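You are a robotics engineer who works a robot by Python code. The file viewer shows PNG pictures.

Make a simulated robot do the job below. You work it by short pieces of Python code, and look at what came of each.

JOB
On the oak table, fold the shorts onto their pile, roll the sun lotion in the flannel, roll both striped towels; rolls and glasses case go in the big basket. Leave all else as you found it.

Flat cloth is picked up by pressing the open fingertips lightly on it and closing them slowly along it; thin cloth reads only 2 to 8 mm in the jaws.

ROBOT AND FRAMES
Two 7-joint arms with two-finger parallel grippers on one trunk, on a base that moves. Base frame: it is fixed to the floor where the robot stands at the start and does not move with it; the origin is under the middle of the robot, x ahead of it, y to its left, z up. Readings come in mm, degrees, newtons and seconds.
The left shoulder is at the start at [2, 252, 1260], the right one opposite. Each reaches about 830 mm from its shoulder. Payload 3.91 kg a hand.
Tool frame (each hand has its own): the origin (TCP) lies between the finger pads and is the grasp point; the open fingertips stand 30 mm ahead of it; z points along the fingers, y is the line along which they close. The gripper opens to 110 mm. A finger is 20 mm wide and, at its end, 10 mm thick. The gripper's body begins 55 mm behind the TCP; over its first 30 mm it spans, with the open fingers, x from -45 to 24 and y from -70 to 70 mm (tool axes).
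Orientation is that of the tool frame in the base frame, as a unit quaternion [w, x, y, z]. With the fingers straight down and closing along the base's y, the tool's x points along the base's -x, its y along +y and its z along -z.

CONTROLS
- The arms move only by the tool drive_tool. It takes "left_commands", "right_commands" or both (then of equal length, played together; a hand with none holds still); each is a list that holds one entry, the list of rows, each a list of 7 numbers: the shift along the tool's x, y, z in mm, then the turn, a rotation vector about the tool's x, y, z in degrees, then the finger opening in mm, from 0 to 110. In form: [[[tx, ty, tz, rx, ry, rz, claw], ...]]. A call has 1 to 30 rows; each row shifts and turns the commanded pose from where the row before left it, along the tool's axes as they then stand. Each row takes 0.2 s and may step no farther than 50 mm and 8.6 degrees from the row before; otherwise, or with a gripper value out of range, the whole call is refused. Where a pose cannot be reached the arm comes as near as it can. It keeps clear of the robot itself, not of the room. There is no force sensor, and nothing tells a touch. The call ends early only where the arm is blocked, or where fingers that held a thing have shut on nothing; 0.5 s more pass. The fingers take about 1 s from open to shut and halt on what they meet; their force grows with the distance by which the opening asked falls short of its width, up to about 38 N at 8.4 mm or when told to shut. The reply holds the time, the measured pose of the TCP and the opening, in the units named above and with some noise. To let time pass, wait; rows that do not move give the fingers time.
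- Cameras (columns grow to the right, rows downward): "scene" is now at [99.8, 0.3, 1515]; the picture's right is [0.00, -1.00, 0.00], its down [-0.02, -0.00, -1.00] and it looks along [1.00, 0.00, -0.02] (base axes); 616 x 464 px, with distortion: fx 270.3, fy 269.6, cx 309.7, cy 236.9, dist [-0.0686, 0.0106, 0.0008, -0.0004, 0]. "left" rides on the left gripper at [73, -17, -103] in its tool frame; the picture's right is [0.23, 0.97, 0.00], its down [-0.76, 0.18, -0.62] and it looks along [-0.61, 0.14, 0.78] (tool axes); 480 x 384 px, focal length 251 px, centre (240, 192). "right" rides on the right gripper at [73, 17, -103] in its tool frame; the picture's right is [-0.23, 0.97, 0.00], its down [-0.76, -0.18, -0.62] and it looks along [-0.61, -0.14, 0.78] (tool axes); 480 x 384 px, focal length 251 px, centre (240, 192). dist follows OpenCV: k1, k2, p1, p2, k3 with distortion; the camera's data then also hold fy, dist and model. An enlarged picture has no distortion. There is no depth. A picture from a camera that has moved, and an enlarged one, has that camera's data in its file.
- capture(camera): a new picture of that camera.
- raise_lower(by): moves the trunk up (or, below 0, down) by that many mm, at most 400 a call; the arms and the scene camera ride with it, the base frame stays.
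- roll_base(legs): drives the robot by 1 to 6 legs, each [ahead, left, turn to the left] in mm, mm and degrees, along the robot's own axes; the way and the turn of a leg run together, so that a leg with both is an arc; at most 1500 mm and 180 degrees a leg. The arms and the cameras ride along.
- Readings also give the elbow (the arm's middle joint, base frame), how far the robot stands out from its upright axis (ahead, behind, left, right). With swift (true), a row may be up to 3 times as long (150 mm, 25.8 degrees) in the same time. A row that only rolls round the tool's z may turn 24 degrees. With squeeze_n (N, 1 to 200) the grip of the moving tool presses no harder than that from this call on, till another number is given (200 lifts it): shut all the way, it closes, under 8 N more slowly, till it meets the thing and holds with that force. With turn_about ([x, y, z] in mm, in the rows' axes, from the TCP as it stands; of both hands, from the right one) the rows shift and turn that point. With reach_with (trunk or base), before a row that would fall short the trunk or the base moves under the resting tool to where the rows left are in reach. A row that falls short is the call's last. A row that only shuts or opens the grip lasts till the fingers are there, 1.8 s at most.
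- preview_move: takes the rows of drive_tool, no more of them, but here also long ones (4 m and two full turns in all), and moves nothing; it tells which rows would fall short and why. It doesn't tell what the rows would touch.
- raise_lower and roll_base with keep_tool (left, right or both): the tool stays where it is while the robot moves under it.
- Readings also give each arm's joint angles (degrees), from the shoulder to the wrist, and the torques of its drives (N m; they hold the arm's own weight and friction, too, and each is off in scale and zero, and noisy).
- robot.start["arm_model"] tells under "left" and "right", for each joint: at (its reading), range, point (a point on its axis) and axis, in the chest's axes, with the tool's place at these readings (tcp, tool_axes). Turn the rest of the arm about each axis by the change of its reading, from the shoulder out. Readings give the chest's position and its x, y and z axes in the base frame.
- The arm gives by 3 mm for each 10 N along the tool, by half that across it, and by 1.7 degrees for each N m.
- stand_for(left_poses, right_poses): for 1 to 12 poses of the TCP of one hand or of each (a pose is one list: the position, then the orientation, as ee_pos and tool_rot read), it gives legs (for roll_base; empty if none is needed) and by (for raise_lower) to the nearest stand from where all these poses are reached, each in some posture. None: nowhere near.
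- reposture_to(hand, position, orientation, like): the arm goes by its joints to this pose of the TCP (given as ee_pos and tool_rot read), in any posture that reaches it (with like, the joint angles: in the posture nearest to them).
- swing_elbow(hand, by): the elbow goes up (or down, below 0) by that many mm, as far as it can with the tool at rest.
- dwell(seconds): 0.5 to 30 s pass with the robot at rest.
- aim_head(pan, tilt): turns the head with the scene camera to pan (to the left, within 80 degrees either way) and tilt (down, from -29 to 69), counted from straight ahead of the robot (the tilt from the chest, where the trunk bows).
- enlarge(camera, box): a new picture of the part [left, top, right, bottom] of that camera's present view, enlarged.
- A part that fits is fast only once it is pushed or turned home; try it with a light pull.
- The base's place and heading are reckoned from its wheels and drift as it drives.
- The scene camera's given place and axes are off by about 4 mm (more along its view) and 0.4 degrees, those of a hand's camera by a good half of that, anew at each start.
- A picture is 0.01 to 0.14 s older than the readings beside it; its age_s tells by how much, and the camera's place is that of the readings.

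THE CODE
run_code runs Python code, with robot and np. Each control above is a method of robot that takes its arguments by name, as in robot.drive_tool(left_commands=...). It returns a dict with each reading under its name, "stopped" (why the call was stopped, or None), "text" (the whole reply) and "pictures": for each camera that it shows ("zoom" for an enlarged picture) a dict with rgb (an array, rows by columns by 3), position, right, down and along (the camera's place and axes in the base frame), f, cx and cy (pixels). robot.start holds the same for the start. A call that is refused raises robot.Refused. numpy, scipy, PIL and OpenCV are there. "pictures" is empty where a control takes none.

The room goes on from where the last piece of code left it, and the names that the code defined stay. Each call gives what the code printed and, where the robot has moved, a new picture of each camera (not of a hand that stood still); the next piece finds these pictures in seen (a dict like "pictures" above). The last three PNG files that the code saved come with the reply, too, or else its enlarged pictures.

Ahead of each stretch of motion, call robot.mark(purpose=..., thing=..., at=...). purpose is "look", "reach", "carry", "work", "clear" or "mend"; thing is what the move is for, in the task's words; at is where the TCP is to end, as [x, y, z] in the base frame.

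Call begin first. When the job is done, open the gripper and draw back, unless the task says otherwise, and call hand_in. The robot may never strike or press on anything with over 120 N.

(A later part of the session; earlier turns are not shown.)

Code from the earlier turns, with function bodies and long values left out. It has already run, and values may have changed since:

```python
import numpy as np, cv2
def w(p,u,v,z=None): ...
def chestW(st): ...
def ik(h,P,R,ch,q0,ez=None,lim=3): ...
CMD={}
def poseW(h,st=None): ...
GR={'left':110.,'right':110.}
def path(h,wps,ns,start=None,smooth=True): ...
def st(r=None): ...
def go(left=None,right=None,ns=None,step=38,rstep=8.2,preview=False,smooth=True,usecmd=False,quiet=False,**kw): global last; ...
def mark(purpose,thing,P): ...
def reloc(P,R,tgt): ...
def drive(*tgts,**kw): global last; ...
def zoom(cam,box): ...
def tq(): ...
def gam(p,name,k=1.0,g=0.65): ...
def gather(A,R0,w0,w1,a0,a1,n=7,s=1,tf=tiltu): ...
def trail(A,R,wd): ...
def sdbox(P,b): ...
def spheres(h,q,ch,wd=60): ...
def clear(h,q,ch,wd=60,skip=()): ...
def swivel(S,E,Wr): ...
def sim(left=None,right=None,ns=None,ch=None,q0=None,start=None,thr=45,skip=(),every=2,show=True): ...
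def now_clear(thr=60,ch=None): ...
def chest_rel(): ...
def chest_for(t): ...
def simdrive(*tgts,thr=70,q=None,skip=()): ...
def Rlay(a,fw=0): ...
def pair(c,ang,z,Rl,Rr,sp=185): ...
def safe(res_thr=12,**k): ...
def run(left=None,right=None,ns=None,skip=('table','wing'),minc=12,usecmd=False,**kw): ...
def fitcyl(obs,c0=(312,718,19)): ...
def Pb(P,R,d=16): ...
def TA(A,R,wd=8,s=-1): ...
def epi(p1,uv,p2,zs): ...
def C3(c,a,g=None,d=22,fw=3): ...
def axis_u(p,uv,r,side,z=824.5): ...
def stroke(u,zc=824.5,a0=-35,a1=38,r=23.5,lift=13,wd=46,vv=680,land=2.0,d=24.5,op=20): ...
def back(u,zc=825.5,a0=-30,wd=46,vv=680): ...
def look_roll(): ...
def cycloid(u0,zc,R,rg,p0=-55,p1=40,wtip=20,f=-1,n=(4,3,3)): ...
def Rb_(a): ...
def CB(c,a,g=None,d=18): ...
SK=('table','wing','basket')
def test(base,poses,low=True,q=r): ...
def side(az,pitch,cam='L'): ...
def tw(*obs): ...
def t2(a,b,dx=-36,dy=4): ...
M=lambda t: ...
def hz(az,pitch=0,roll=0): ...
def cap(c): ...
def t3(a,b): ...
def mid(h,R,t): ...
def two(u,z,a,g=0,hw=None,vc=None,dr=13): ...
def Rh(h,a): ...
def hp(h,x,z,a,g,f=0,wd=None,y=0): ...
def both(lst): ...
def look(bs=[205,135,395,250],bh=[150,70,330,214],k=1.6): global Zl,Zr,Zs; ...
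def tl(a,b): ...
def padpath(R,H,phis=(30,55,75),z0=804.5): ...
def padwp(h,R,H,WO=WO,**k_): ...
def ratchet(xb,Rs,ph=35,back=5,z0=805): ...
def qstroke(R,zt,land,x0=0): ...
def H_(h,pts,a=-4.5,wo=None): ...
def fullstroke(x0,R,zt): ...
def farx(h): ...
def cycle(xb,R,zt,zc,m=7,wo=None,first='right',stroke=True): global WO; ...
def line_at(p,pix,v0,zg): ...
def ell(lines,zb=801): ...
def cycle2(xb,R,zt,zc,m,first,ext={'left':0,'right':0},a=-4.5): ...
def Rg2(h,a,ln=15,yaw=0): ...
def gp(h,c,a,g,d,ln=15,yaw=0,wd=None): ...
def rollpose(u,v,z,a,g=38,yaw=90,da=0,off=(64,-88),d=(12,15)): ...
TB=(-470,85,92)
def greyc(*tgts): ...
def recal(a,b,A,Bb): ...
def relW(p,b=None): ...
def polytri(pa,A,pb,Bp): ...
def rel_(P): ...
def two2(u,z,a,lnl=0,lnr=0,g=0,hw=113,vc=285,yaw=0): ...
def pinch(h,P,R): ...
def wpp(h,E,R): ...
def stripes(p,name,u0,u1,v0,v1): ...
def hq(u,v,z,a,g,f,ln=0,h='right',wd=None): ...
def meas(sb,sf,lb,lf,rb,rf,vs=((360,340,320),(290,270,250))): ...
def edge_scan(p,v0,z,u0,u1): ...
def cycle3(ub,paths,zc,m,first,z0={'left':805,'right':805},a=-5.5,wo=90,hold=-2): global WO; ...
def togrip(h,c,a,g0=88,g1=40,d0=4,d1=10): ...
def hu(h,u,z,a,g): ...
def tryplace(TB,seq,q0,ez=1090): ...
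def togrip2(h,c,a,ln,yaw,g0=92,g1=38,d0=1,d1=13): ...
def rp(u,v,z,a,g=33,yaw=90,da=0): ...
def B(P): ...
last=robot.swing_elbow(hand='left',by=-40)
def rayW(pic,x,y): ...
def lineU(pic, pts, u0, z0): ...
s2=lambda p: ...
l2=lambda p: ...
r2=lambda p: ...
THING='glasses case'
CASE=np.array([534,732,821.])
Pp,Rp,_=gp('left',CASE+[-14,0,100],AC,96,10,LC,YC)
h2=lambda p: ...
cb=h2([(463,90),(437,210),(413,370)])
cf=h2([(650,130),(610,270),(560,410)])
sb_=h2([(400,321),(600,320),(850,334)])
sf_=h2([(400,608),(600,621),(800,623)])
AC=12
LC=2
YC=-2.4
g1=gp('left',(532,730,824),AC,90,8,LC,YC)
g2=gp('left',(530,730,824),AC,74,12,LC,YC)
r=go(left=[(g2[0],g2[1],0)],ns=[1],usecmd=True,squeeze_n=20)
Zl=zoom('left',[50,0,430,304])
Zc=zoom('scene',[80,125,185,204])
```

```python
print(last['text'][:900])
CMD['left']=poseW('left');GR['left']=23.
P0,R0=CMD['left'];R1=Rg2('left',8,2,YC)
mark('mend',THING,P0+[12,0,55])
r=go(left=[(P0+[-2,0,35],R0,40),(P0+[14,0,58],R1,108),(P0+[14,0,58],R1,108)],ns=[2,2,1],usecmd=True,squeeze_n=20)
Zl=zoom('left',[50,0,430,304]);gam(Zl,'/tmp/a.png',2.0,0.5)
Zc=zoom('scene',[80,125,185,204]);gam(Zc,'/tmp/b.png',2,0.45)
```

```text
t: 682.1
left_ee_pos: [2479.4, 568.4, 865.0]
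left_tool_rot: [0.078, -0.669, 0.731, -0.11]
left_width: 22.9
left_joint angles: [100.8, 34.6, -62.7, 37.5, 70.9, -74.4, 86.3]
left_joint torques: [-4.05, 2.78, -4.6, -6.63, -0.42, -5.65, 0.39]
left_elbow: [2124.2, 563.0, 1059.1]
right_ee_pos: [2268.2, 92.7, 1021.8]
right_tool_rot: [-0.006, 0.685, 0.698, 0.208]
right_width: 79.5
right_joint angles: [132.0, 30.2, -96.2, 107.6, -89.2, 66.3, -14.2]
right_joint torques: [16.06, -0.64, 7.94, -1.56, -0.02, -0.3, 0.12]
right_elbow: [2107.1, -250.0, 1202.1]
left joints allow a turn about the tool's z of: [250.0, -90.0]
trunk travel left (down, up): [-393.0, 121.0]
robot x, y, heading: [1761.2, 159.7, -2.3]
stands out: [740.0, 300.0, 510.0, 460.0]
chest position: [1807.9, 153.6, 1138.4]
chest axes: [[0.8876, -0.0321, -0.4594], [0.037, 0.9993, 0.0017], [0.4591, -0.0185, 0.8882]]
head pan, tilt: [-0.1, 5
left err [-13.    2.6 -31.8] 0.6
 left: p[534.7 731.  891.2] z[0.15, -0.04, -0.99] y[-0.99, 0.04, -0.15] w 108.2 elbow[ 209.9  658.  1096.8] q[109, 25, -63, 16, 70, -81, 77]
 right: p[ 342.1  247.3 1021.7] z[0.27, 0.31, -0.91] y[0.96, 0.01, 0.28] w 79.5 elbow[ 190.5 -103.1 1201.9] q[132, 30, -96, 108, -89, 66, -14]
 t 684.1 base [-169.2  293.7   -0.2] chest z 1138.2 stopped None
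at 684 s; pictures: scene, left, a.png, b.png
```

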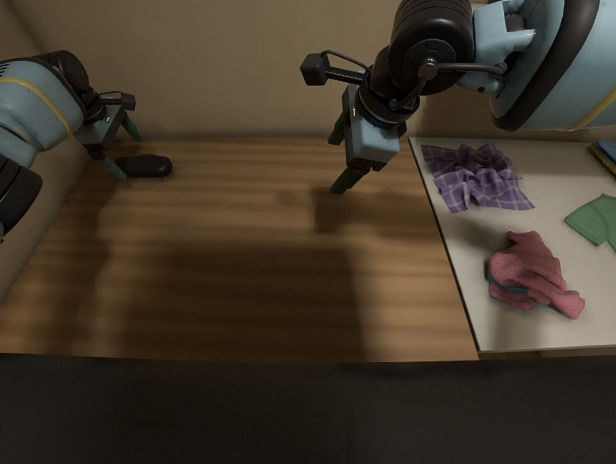

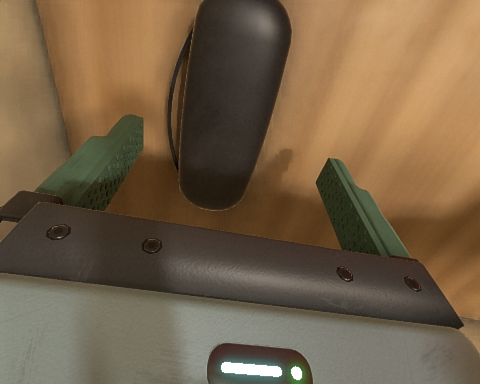

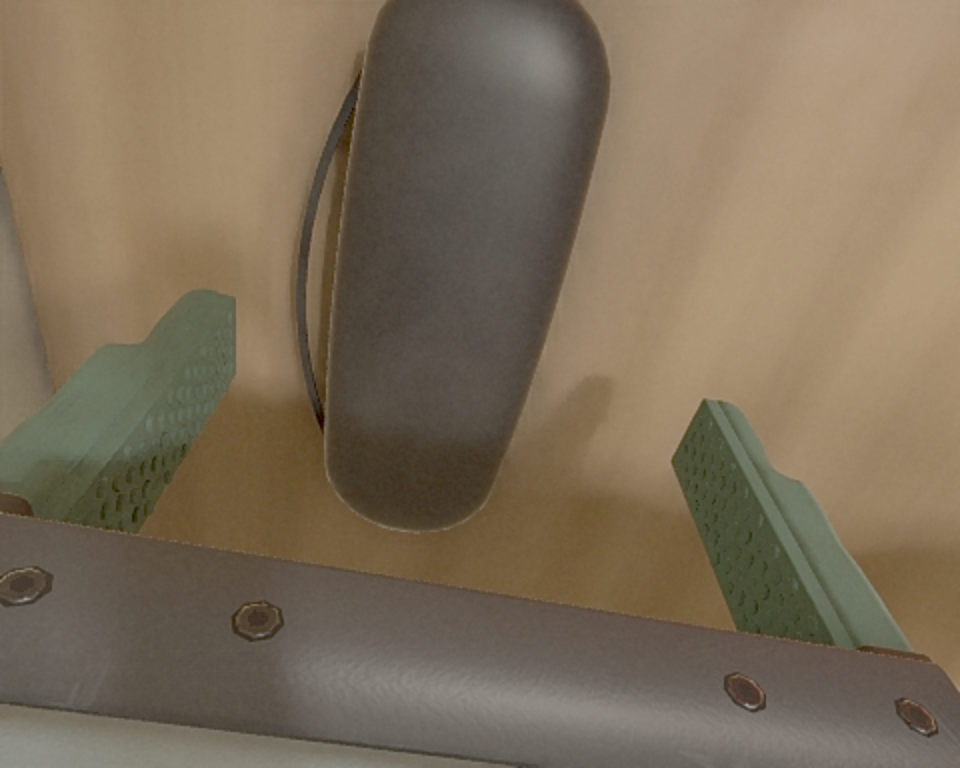

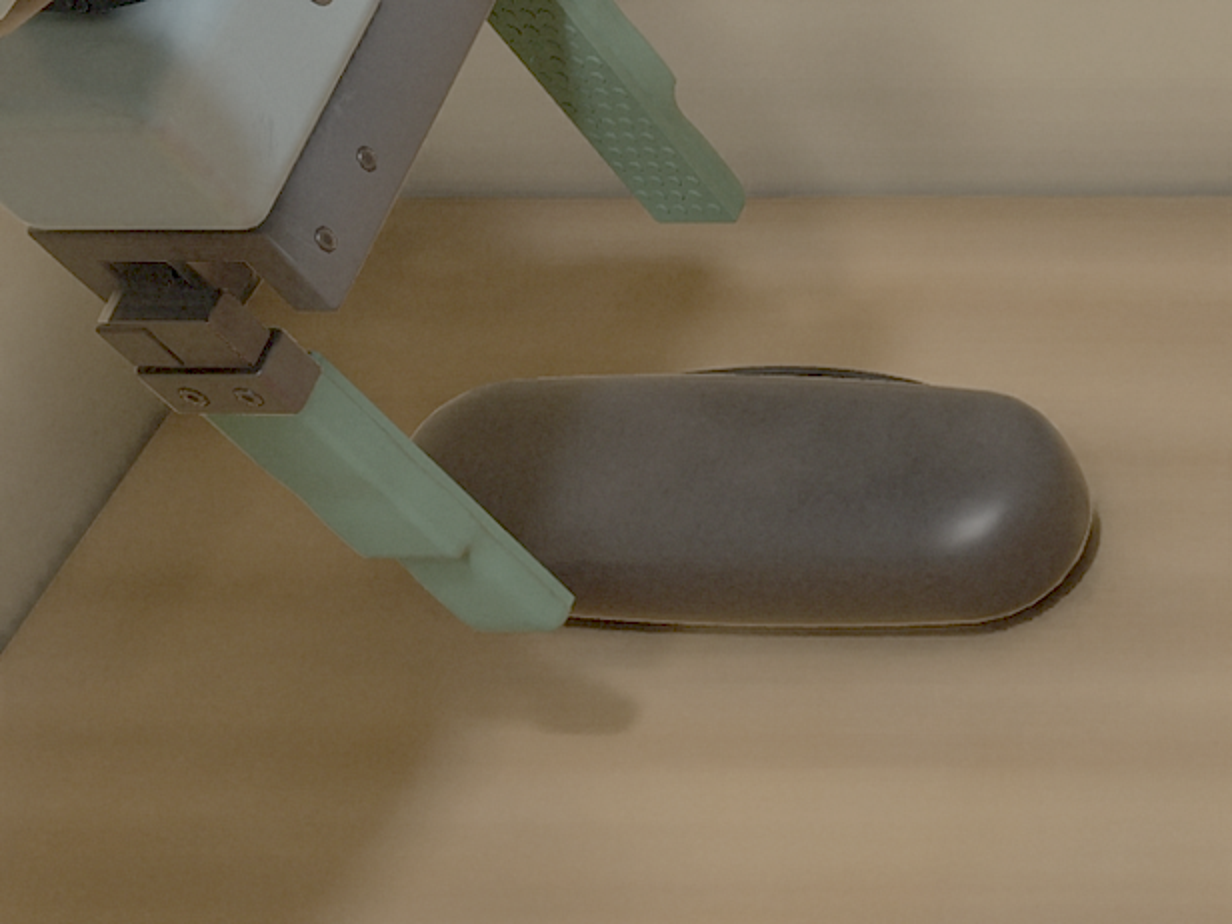

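```python
print(last['text'][-700:])
cb=h2([(362,70),(342,240),(326,420)]);cf=h2([(602,130),(560,290),(510,445)])
sb_=h2([(550,377),(750,376),(950,387)]);sf_=h2([(600,617),(780,623),(950,622)])
for v0 in(700,730,760): print(v0,*ell([line_at(Zc,sb_,v0,835),line_at(Zc,sf_,v0,810),line_at(Zl,cb,v0,822),line_at(Zl,cf,v0,822)]))
for p in[(410,531),(300,270),(360,75),(324,430),(342,240),(560,290)]: print(p,w(Zl,p[0]/2,p[1]/2,822).round(),w(Zl,p[0]/2,p[1]/2,832).round())
for z in(820,826,832,838): print(z,w(Zc,800/2,370/2,z).round(),w(Zl,303/2,260/2,z).round())
P,R=poseW('left');f_=P+R@[0,-54,30];n_=P+R@[0,54,30]
print('far tip',f_.round(),'seen by scene at',w(Zc,695/2,221/2,f_[2]).round(),'by hand cam',w(Zl,235/2,335/2,f_[2]).round())
print('near tip',n_.round(),'by hand cam',w(Zl,690/2,430/2,n_[2]).round())
print(w(Zc,1090/2,510/2,822).round())
```

```text
w 4 (row 4: the arm is stretched; short by 12.0 mm and 4.0 degrees)
right_ee_pos: [2270.3, 94.7, 1021.7]
right_tool_rot: [-0.005, 0.685, 0.699, 0.207]
right_width: 79.5
right_joint angles: [132.1, 30.2, -96.2, 107.6, -89.2, 66.4, -14.2]
right_joint torques: [15.5, -0.33, 7.79, -1.51, -0.05, -0.34, 0.12]
right_elbow: [2106.0, -249.9, 1201.9]
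left joints allow a turn about the tool's z of: [250.0, -100.0]
trunk travel left (down, up): [-393.0, 121.0]
robot x, y, heading: [1761.1, 159.7, -2.3]
stands out: [770.0, 290.0, 500.0, 460.0]
chest position: [1810.0, 155.7, 1138.2]
chest axes: [[0.8867, -0.0329, -0.4611], [0.0369, 0.9993, -0.0002], [0.4608, -0.0169, 0.8873]]
head pan, tilt: [-0.1, 56.0]
700 [553.7  29.1  26.1] [ 0.1  0.3 -0.  -0.2]
730 [554.4  29.4  26.8] [ 0.1  0.5  0.  -0.3]
760 [555.5  29.1  26.4] [ 0.1  0.4  0.  -0.2]
(410, 531) [554. 814. 822.] [553. 806. 832.]
(300, 270) [598. 728. 822.] [594. 724. 832.]
(360, 75) [584. 677. 822.] [582. 676. 832.]
(324, 430) [588. 780. 822.] [585. 773. 832.]
(342, 240) [586. 717. 822.] [583. 714. 832.]
(560, 290) [524. 716. 822.] [525. 713. 832.]
820 [612. 736. 820.] [598. 726. 820.]
826 [604. 730. 826.] [596. 723. 826.]
832 [596. 725. 832.] [593. 721. 832.]
838 [589. 719. 838.] [591. 719. 838.]
far tip [592. 728. 870.] seen by scene at [603. 732. 870.] by hand cam [595. 728. 870.]
near tip [486. 732. 854.] by hand cam [485. 733. 854.]
[557. 646. 822.]
at 684 s; pictures: none, as the robot has not moved
```

```python
T2=(-108,294,0);simdrive(T2,thr=70)
ch=chest_for(T2)
AC=7;LC=2;YC=-1.8
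g0=gp('left',(560,729,823),AC,108,-45,LC,YC);g1=gp('left',(561,729,823),AC,108,9,LC,YC)
q=np.array(last['left_joint angles'])
for P,R,g in(g0,g1):
    q,e,E,Wr=ik('left',P,R,ch,q,lim=1);print(q.round(),round(e,1),'far',(P+R@[0,-54,30]).round(),'near',(P+R@[0,54,30]).round(),{n:(round(x[0]),x[1]) for n,x in clear('left',q,ch,108,('table','case')).items() if x[0]<90})
print({n:(round(x[0]),x[1]) for n,x in clear('right',np.array(last['right_joint angles']),ch,80,('table',)).items() if x[0]<120})
```

```text
{('left', 'wallB'): (45, 'body', [-108.0, 294.0, 0.0]), ('body', 'table'): (68, [-108.0, 294.0, 0.0]), ('body', 'wing'): (68, [-165.0, 294.0, -0.0])}
[102.  41. -63.  51.  72. -88.  94.] 0.0 far [608. 729. 874.] near [501. 732. 861.] {'wallL': (89, 'elbow'), 'wallB': (87, 'body')}
[ 98.  37. -64.  44.  71. -82.  91.] 0.0 far [616. 727. 821.] near [509. 730. 807.] {'wallB': (79, 'body')}
{'wshelf': (85, 'fore'), 'wbask': (110, 'elbow')}
at 684 s; pictures: none, as the robot has not moved
```

```python
mark('mend',THING,g1[0])
drive(T2,keep_tool='left')
CMD['left']=poseW('left');CMD['right']=poseW('right')
r=run(left=[g0,g1],ns=[1,3],skip=('table','wing','case'),usecmd=True)
Zl=zoom('left',[50,0,430,304]);gam(Zl,'/tmp/a.png',2.0,0.5)
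```

```text
legs [[61.2, 0.5, 0.2]] took 2.1
 left: p[534.2 730.2 891.8] z[0.14, -0.04, -0.99] y[-0.99, 0.04, -0.14] w 108.2 elbow[ 200.8  763.9 1065.1] q[100, 46, -65, 59, 74, -86, 98]
 right: p[ 402.3  249.2 1021.3] z[0.26, 0.31, -0.91] y[0.96, 0.01, 0.28] w 79.5 elbow[ 253.4 -100.9 1201.8] q[132, 30, -96, 108, -89, 66, -14]
 t 686.2 base [-106.4  293.8    0.3] chest z 1138.5 stopped None
 sim left {}
[1, 3] every row is in reach
left err [ 0.1 -0.1 -0.7] 0.2
 left: p[558.6 729.7 843.1] z[0.12, -0.04, -0.99] y[-0.99, 0.03, -0.12] w 108.2 elbow[ 227.2  723.7 1051.1] q[99, 37, -64, 43, 72, -81, 90]
 right: p[ 403.   249.1 1021.2] z[0.26, 0.31, -0.91] y[0.96, 0.01, 0.28] w 79.5 elbow[ 253.4 -100.9 1201.8] q[132, 30, -96, 108, -89, 66, -14]
 t 687.5 base [-106.2  293.9    0.3] chest z 1138.3 stopped None
at 687 s; pictures: scene, right, left, a.png
```

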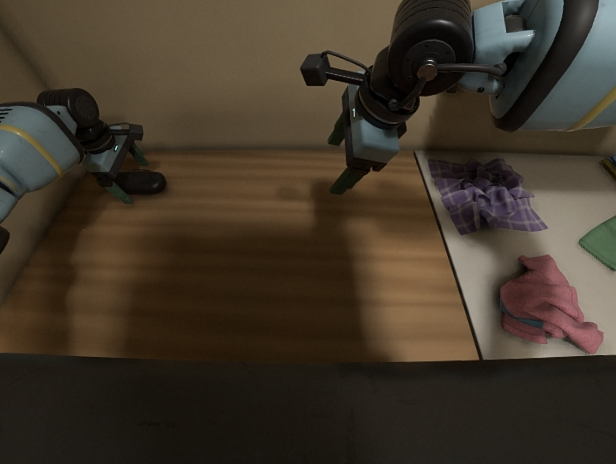

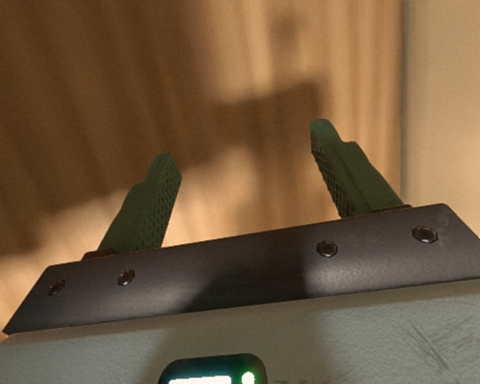

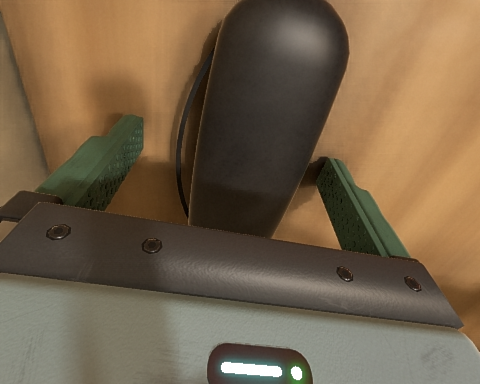

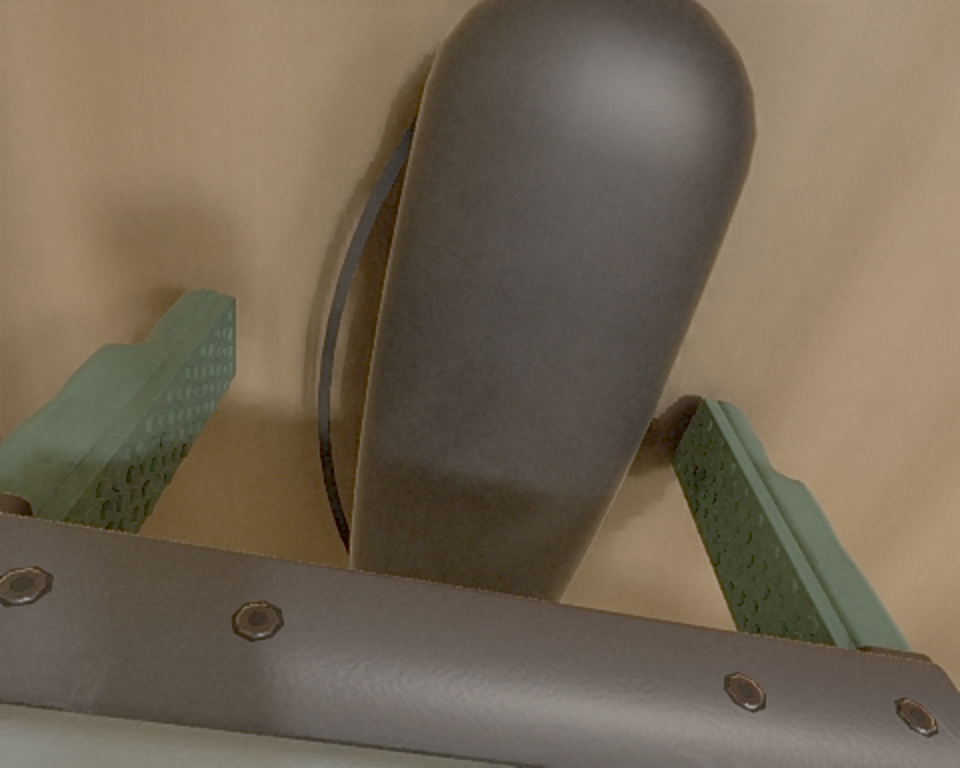

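```python
for z in(816,820,824,828): print(z,w(Zl,320/2,400/2,z).round(1))
mark('reach',THING,g1[0])
P1,R1=CMD['left']
r=go(left=[(P1+[-1,0,-2],R1,88)],ns=[1],usecmd=True,squeeze_n=20,quiet=True)
r=go(left=[(P1+[-1,0,-2],R1,0)],ns=[1],usecmd=True,squeeze_n=20)
Zl=zoom('left',[50,0,430,304]);gam(Zl,'/tmp/a.png',2.0,0.5)
```

```text
816 [599.3 741.4 816. ]
820 [598.1 739.  820. ]
824 [596.9 736.5 824. ]
828 [595.8 734.1 828. ]
left err [ 0.5  0.2 -0.4] 0.2
 left: p[558.  730.  841.4] z[0.12, -0.04, -0.99] y[-0.99, 0.03, -0.12] w 59.7 elbow[ 227.3  724.7 1050. ] q[98, 37, -64, 43, 72, -81, 90]
 right: p[ 402.9  249.2 1021. ] z[0.26, 0.31, -0.91] y[0.96, 0.01, 0.28] w 79.5 elbow[ 253.4 -100.9 1201.8] q[132, 30, -96, 108, -89, 66, -14]
 t 689.9 base [-106.2  293.9    0.3] chest z 1138.3 stopped None
at 690 s; pictures: scene, left, a.png
```

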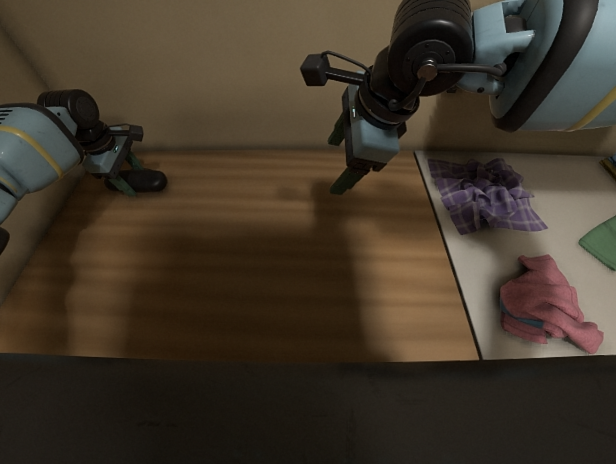

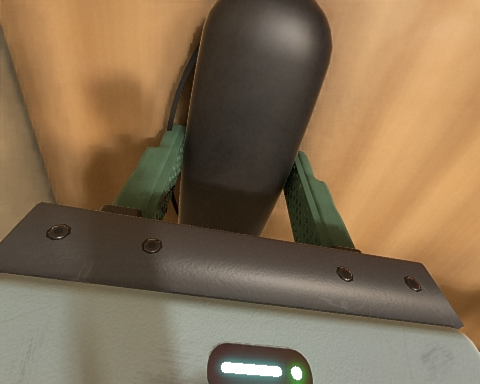

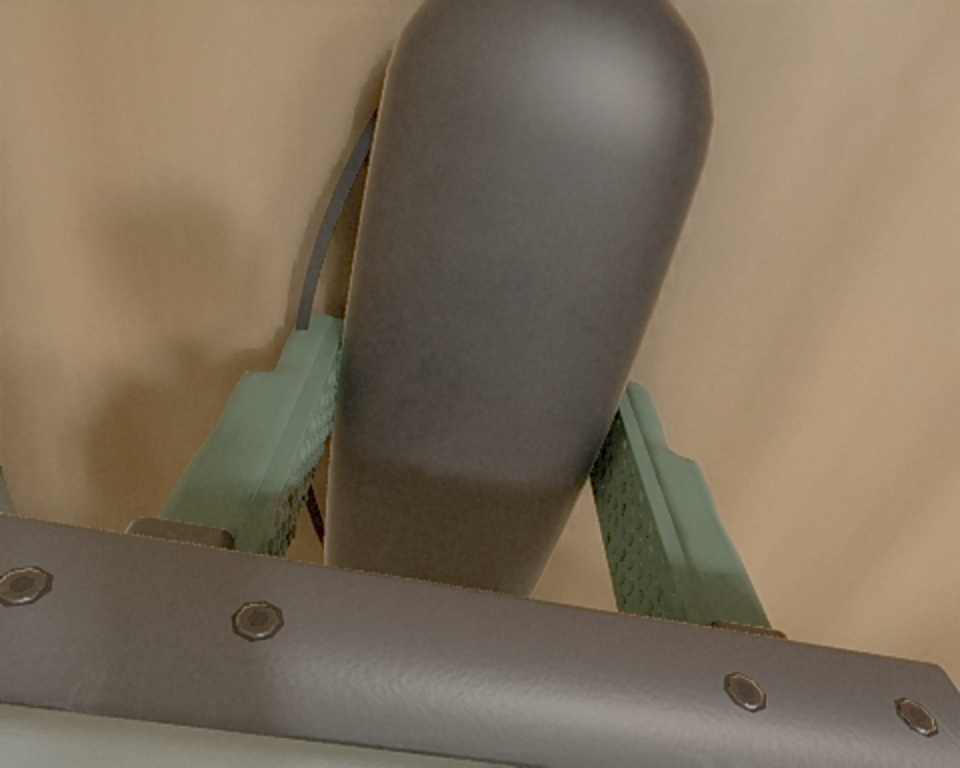

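```python
CMD['left']=poseW('left');P0,R0=CMD['left']
Pc,Rc,_=gp('left',(-612,600,1008),16,0,12,5,92);Pc,Rc=reloc(Pc,Rc,TB)
Pr,Rr=poseW('right');print(Pc.round(),np.linalg.norm(Pc+Rc@[80,-17,-108]-Pr-Rr@[80,17,-108]).round())
mark('carry',THING,Pc)
r=run(left=[(P0+[-8,-8,50],R0,0),((P0+Pc)/2+[0,0,50],mid('left',Rc,.5),0),(Pc,Rc,0)],ns=[2,4,5],skip=('table','wing','case'),usecmd=True,squeeze_n=20)
LEG=((-335,75,10),(-405,45,52),TB)
simdrive(*LEG,thr=80,skip=('case',));greyc(*LEG)
Zl=zoom('left',[50,0,430,304]);gam(Zl,'/tmp/a.png',2.0,0.5)
```

```text
[ 408.  422. 1025.] 61.0
 sim left {}
[2, 5, 5] every row is in reach
left err [ 0.7 -0.5 -0.3] 0.3
 left: p[ 408.5  421.5 1024.9] z[0.28, -0.08, -0.96] y[-0.96, -0.01, -0.28] w 59.4 elbow[ 249.1  700.5 1087.9] q[107, 32, -63, 109, 74, -103, 159]
 right: p[ 403.   249.6 1021. ] z[0.26, 0.31, -0.92] y[0.96, 0.01, 0.28] w 79.5 elbow[ 253.4 -100.9 1201.8] q[132, 30, -96, 108, -89, 66, -14]
 t 692.9 base [-106.2  293.9    0.3] chest z 1138.0 stopped None
{('left', 'shelf'): (39, 'elbow', [-378.0, 64.0, 34.0]), ('left', 'teapot'): (63, 'elbow', [-439.0, 74.0, 75.0]), ('right', 'shelf'): (78, 'body', [-470.0, 85.0, 92.0]), ('body', 'table'): (65, [-106.0, 294.0, 0.0]), ('body', 'wing'): (69, [-106.0, 294.0, 0.0])}
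grey (50, [-405.0, 45.0, 52.0])
at 693 s; pictures: scene, left, a.png
```

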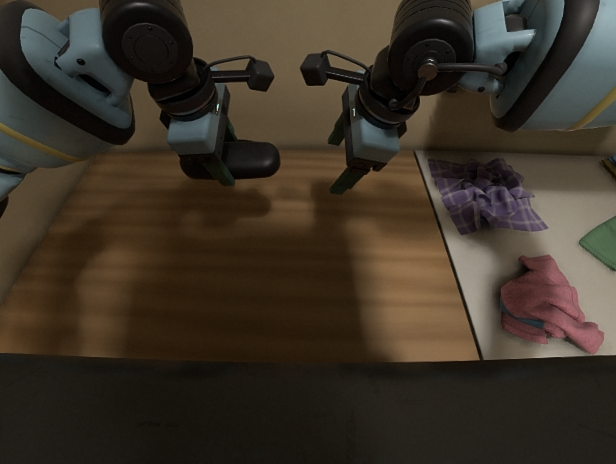

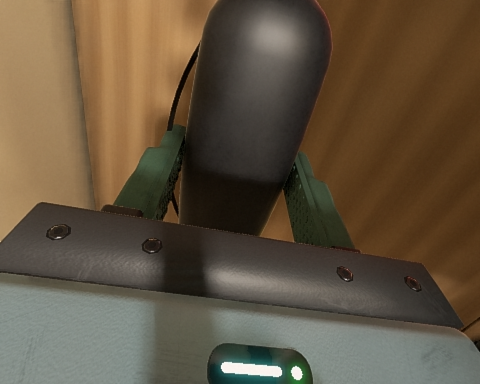

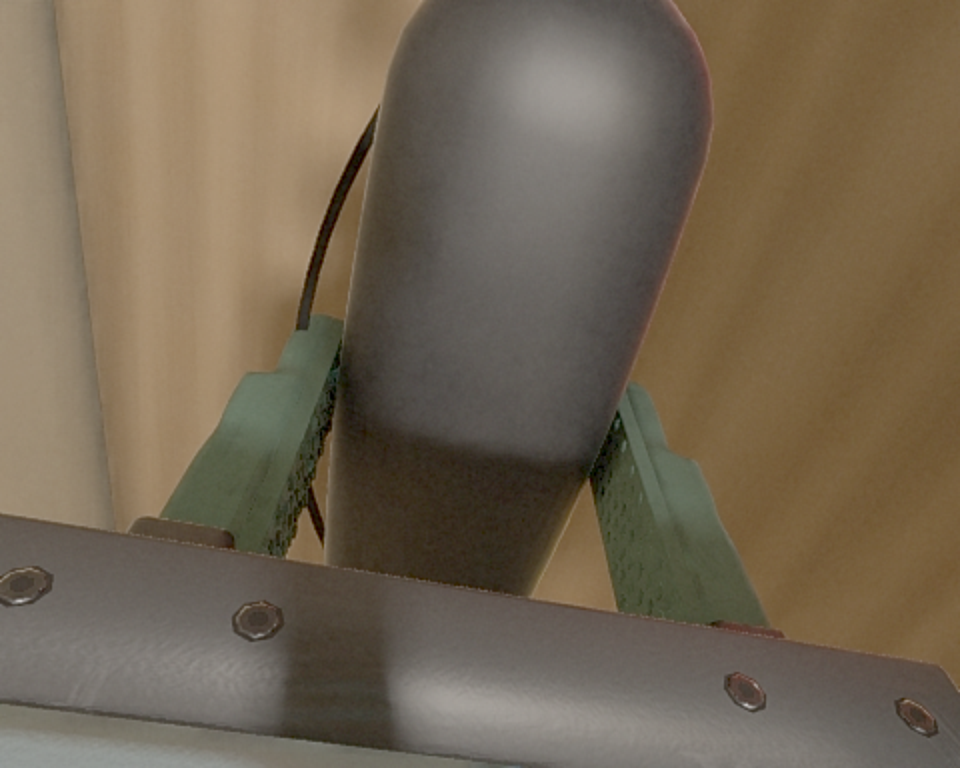

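```python
mark('carry',THING,(-612,595,1025))
drive(*LEG)
for h in('left','right'): CMD[h]=poseW(h)
Za=zoom('scene',[165,190,265,265]);Zb=zoom('scene',[470,220,570,295]);Zs=zoom('scene',[170,120,410,260])
gam({'rgb':np.hstack([Za['rgb'],Zb['rgb']])},'/tmp/a.png',1.25,0.55);gam(Zs,'/tmp/c.png',2.0,0.5)
```

```text
legs [[-247.8, -197.7, 9.7], [-77.2, 10.6, 42.0], [18.3, 75.7, 40.0]] took 6.6
 left: p[-606.6  597.7 1024.6] z[0.08, 0.28, -0.96] y[0.02, -0.96, -0.28] w 59.4 elbow[-884.   433.9 1088.1] q[107, 32, -63, 109, 74, -103, 159]
 right: p[-434.6  594.7 1020.9] z[-0.31, 0.26, -0.91] y[-0.03, 0.96, 0.28] w 79.5 elbow[ -81.9  450.2 1202. ] q[132, 30, -96, 108, -89, 66, -14]
 t 699.5 base [-466.3   83.7   91.1] chest z 1137.9 stopped None
at 699 s; pictures: scene, right, left, a.png, c.png
```

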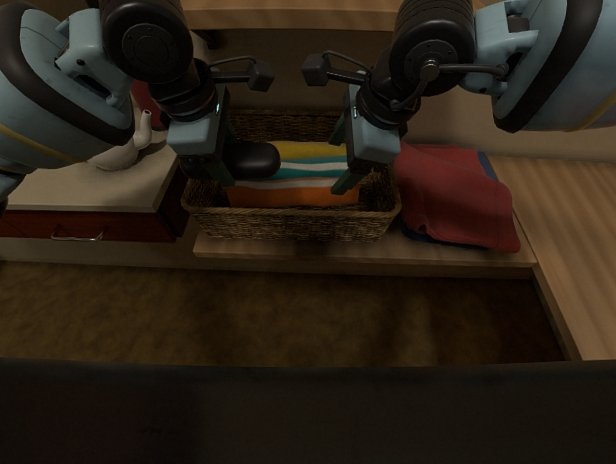

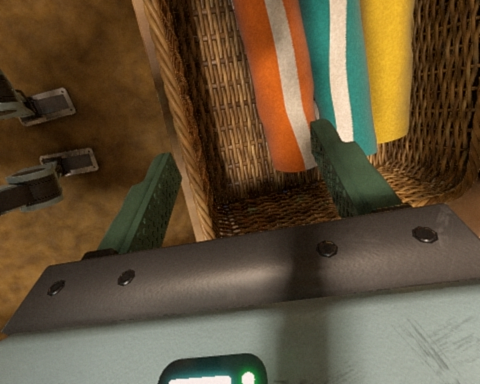

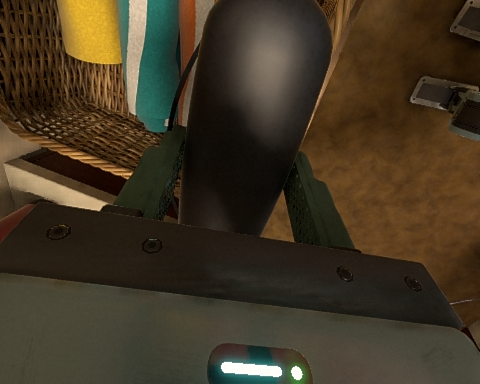

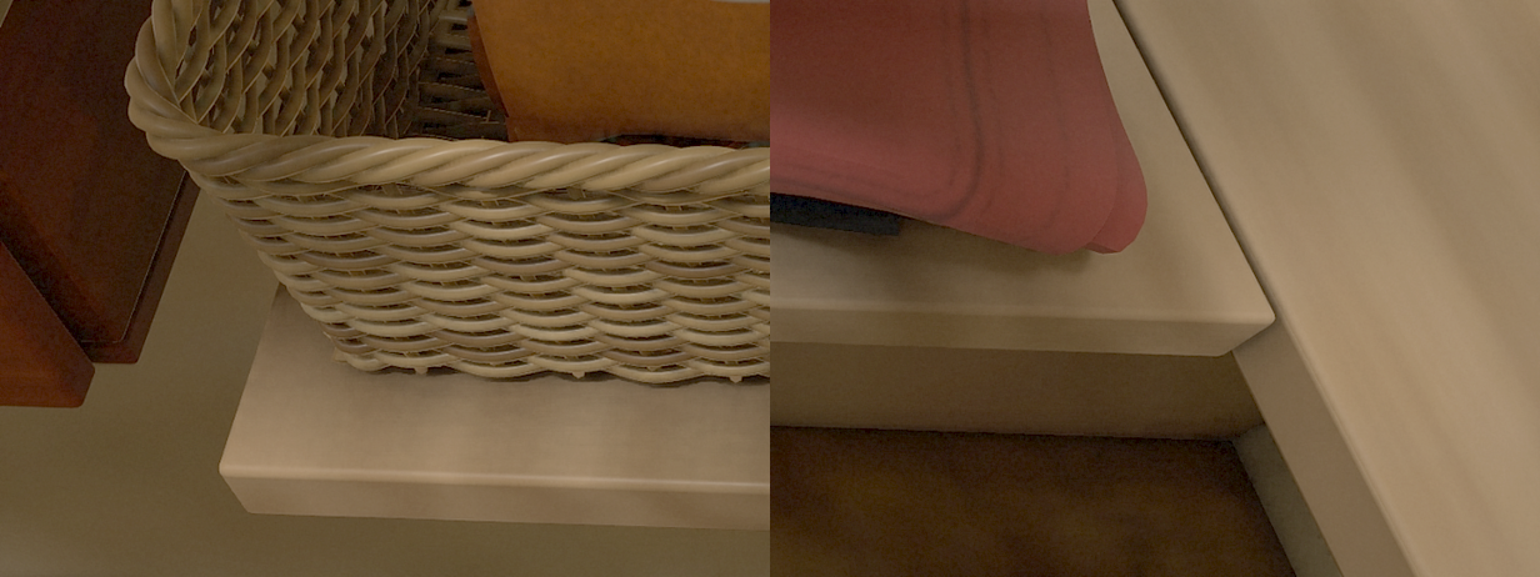

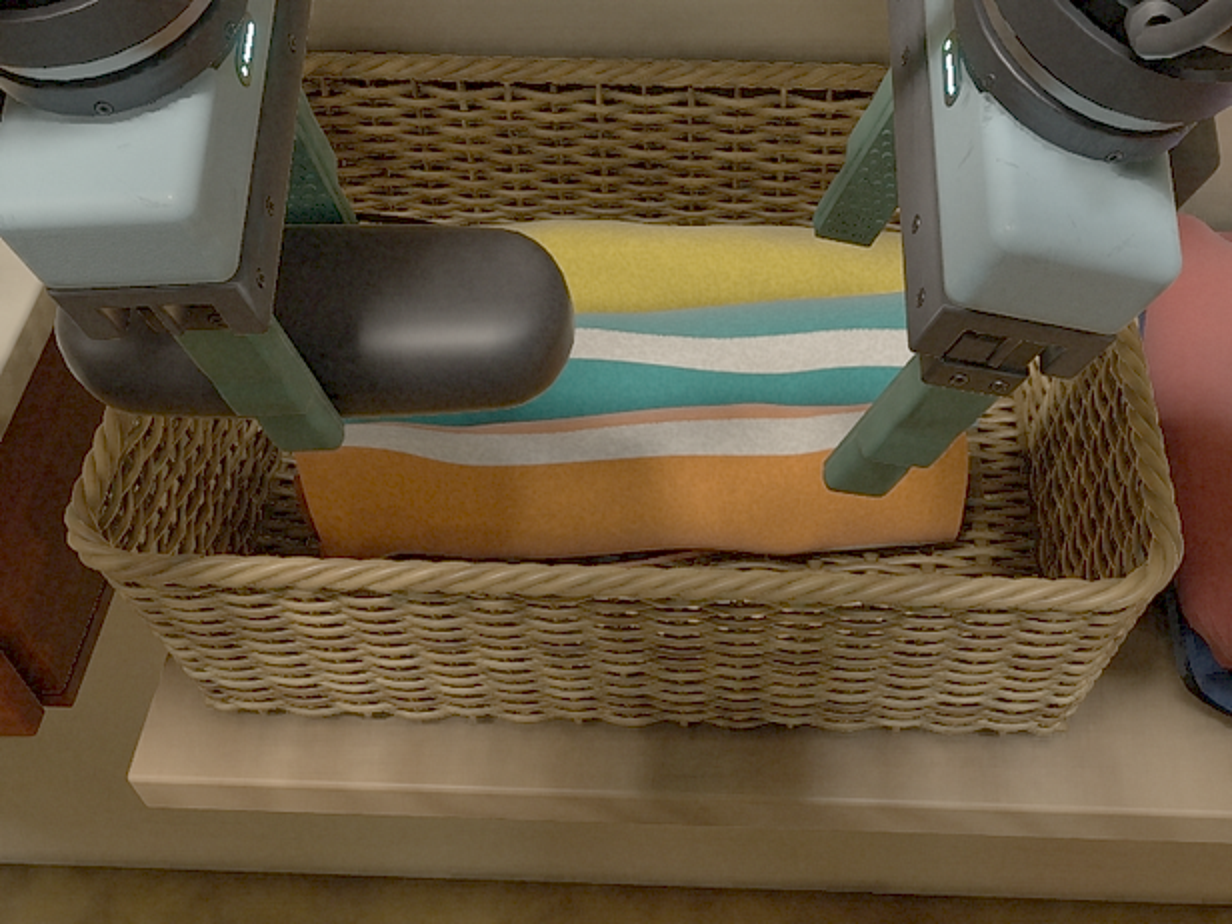

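```python
a_=w(Za,220/1.25,467/1.25,801);b_=w(Zb,(1276-770)/1.25,322/1.25,801);print(a_.round(1),b_.round(1))
recal(a_,b_,(-738,557),(0,557));st()
UC=-575
wl=[gp('left',(-592,660,965),22,0,12,5,93),gp('left',(UC-3,708,915),24,0,12,4,95),gp('left',(UC,724,887),24,0,12,3,96)]
ch=chestW(last);q=np.array(last['left_joint angles']);P,R,G=path('left',wl,[3,3,3])
spR=spheres('right',np.array(last['right_joint angles']),ch,80)
for i in range(1,len(P)):
    q,e,E,Wr=ik('left',P[i],R[i],ch,q,lim=1)
    dm=min(np.linalg.norm(a[0]-b[0])-a[1]-b[1] for a in spheres('left',q,ch,60) for b in spR)
    print(i,P[i].round(),q.round(),round(dm),{n:(round(x[0]),x[1]) for n,x in clear('left',q,ch,60,SK).items() if x[0]<60})
print('near tip',(P[-1]+R[-1]@[0,30,30]).round(),'far tip',(P[-1]+R[-1]@[0,-30,30]).round())
Sx=zoom('scene',[100,0,520,120]);gam(Sx,'/tmp/a.png',2.0,0.55)
```

```text
[-725.8  561.9  801. ] [ 11. 545. 801.]
shift [ -1.2 -11.9] -1.31 len 737.0 738.0
 left: p[-619.1  595.5 1024.6] z[0.07, 0.28, -0.96] y[0.04, -0.96, -0.28] w 59.4 elbow[-892.7  425.5 1088.1] q[107, 32, -63, 109, 74, -103, 159]
 right: p[-447.1  596.5 1020.9] z[-0.32, 0.25, -0.91] y[-0.05, 0.96, 0.28] w 79.5 elbow[ -91.3  460.1 1202. ] q[132, 30, -96, 108, -89, 66, -14]
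 t 699.5 base [-467.1   84.9   92.4] chest z 1137.9 stopped None
1 [-609.  616. 1011.] [ 106.   31.  -65.  106.   70. -100.  158.] 15 {}
2 [-600.  635.  997.] [105.  29. -66. 103.  66. -97. 156.] 24 {}
3 [-593.  653.  982.] [104.  27. -68. 100.  62. -94. 155.] 37 {'shelf': (55, 'wrist')}
4 [-587.  671.  964.] [104.  25. -70.  96.  60. -92. 154.] 31 {'shelf': (40, 'wrist')}
5 [-582.  689.  946.] [103.  23. -71.  91.  57. -89. 153.] 31 {'shelf': (31, 'wrist')}
6 [-579.  701.  931.] [102.  22. -72.  88.  55. -87. 153.] 35 {'shelf': (30, 'wrist'), 'rimF': (59, 'body')}
7 [-577.  708.  920.] [102.  21. -73.  85.  54. -86. 152.] 41 {'shelf': (31, 'wrist'), 'rimF': (56, 'body')}
8 [-576.  714.  911.] [101.  20. -73.  83.  53. -85. 152.] 46 {'shelf': (33, 'wrist'), 'rimF': (55, 'body')}
9 [-575.  717.  903.] [101.  19. -74.  82.  53. -84. 152.] 50 {'shelf': (37, 'wrist'), 'rimF': (54, 'body')}
near tip [-572.  702.  864.] far tip [-578.  756.  888.]
at 699 s; pictures: a.png
```

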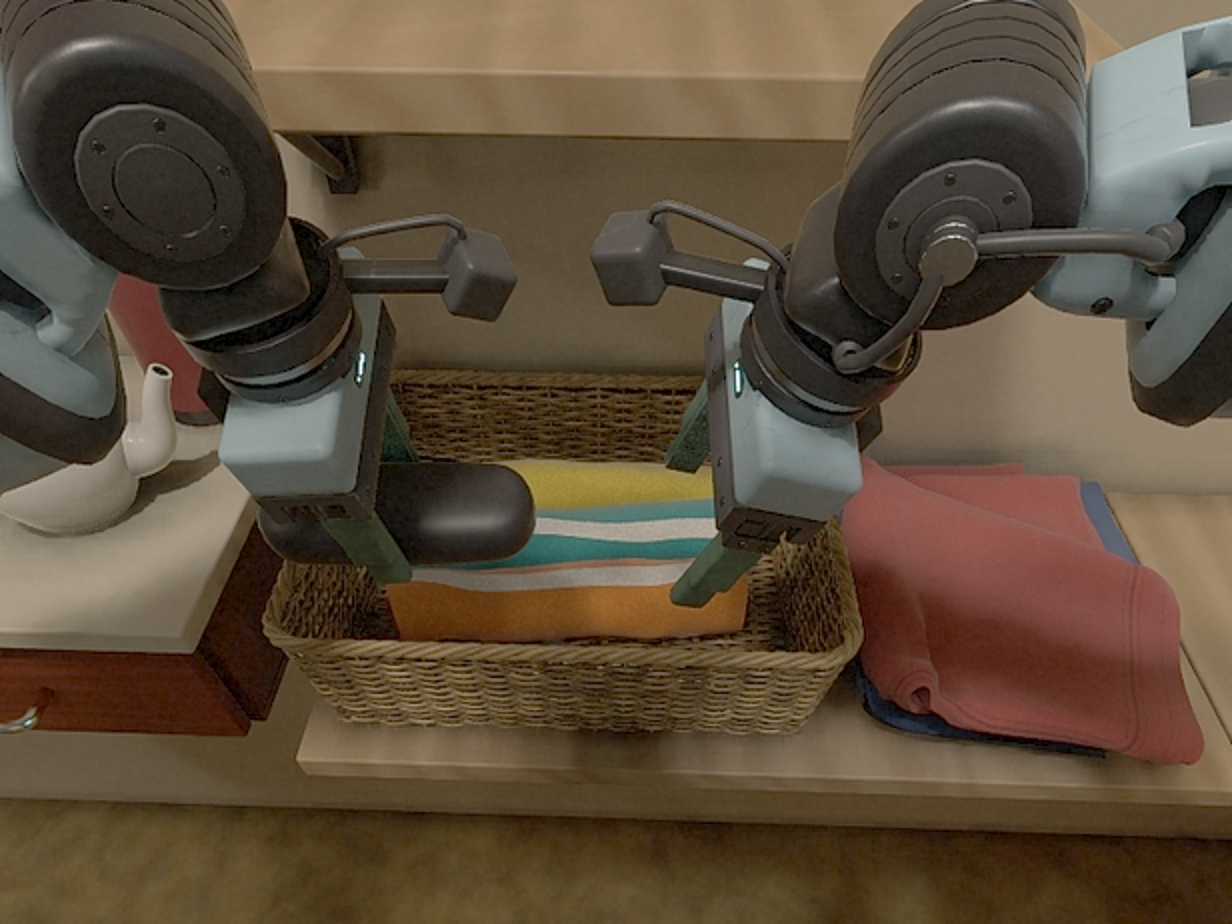

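```python
wl=[gp('left',(-594,660,965),22,0,12,5,93),gp('left',(UC-3,708,915),24,0,12,4,95),gp('left',(UC,724,888),22,0,12,3,96)]
mark('carry',THING,wl[-1][0])
r=run(left=wl,ns=[3,2,3],skip=SK,usecmd=True,squeeze_n=20)
print(last['left_joint torques'])
Zl=zoom('left',[50,0,430,304]);gam(Zl,'/tmp/a.png',2.0,0.5)
Zs=zoom('scene',[190,120,400,260]);gam(Zs,'/tmp/c.png',2.0,0.5)
```

```text
sim left {'shelf': (29, 'wrist', 6)}
[3, 2, 3] every row is in reach
left err [-0.2 -0.4 -0.4] 0.3
 left: p[-575.5  716.8  904.3] z[0.01, 0.38, -0.92] y[0.09, -0.92, -0.38] w 59.4 elbow[-814.   449.3 1041.9] q[100, 18, -72, 80, 54, -85, 150]
 right: p[-447.1  596.5 1020.9] z[-0.32, 0.25, -0.91] y[-0.05, 0.96, 0.28] w 79.5 elbow[ -91.3  460.1 1202. ] q[132, 30, -96, 108, -89, 66, -14]
 t 701.4 base [-467.2   84.8   92.4] chest z 1138.3 stopped None
[14.27, 1.41, 9.66, 1.71, -0.64, 0.44, 0.24]
at 701 s; pictures: scene, left, a.png, c.png
```

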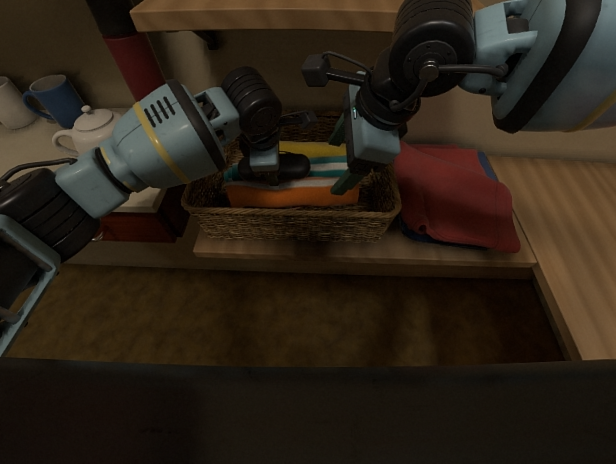

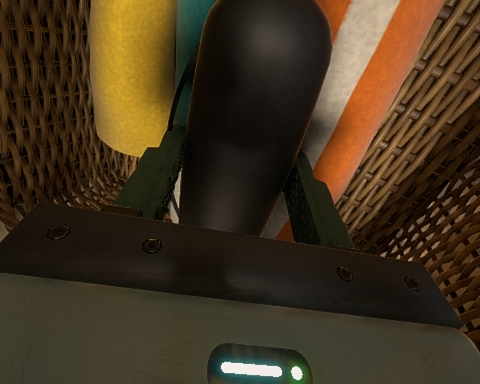

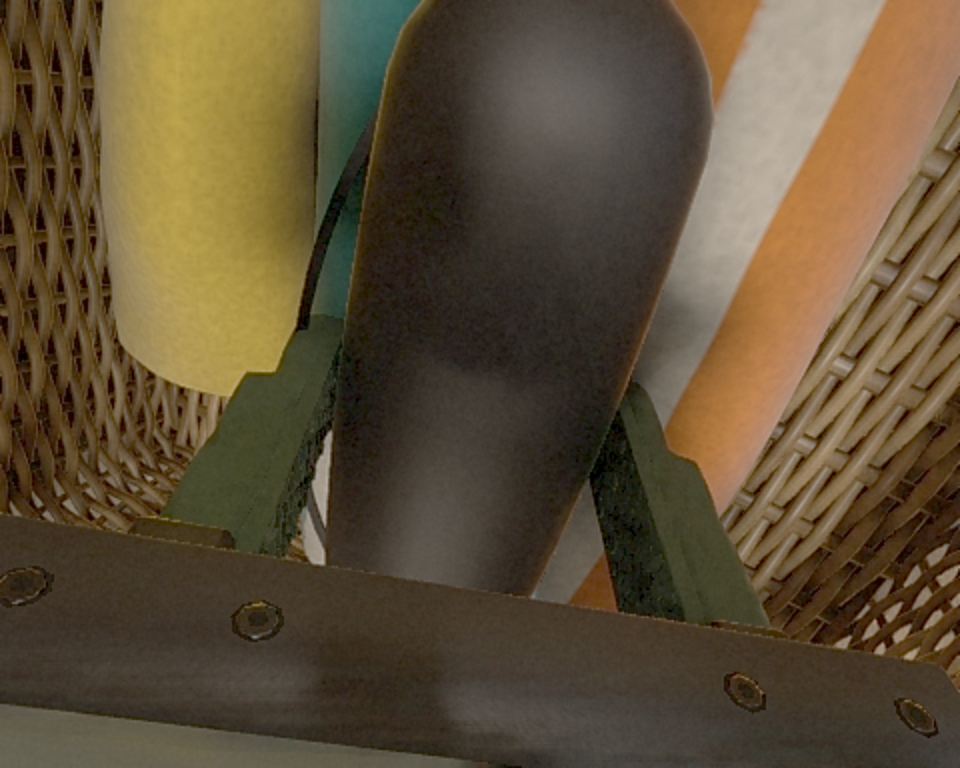

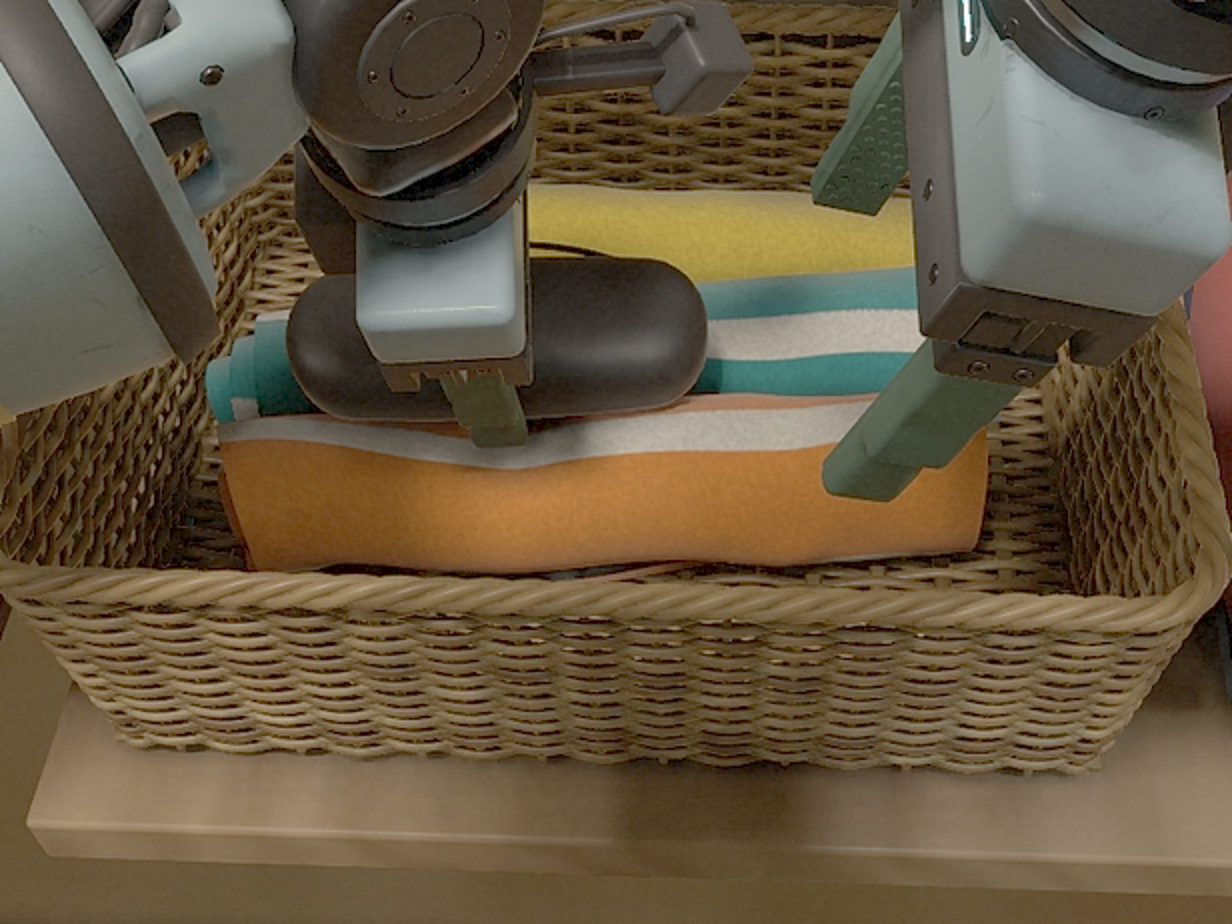

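```python
mark('carry',THING,gp('left',(UC,724,883),22,0,12,3,96)[0])
r=go(left=[gp('left',(UC,724,883),22,0,12,3,96)],ns=[1],usecmd=True,squeeze_n=20,quiet=True)
GR['left']=59.5
wl=[gp('left',(UC,726,885),22,76,12,3,96),gp('left',(UC,726,887),22,80,11,3,96),gp('left',(UC-2,700,935),25,82,12,4,95),gp('left',(-622,590,1010),17,86,12,6,92)]
mark('clear',THING,wl[-1][0])
r=run(left=wl,ns=[2,1,3,4],skip=SK,usecmd=True,squeeze_n=200)
look([190,120,400,260],[0,0,480,384],k=1.6)
```

```text
sim left {'shelf': (25, 'wrist', 5)}
[2, 1, 3, 4] every row is in reach
left err [-0.2  0.1  0.4] 0.3
 left: p[-623.9  584.8 1027.5] z[0.09, 0.3, -0.95] y[0.03, -0.96, -0.29] w 86.4 elbow[-901.3  419.  1081.8] q[105, 34, -61, 113, 74, -104, 159]
 right: p[-446.7  596.9 1020.5] z[-0.32, 0.25, -0.91] y[-0.05, 0.96, 0.28] w 79.5 elbow[ -91.3  460.1 1202. ] q[132, 30, -96, 108, -89, 66, -14]
 t 704.5 base [-467.1   85.    92.4] chest z 1138.1 stopped None
at 705 s; pictures: scene, left, zs.png, zh.png
```

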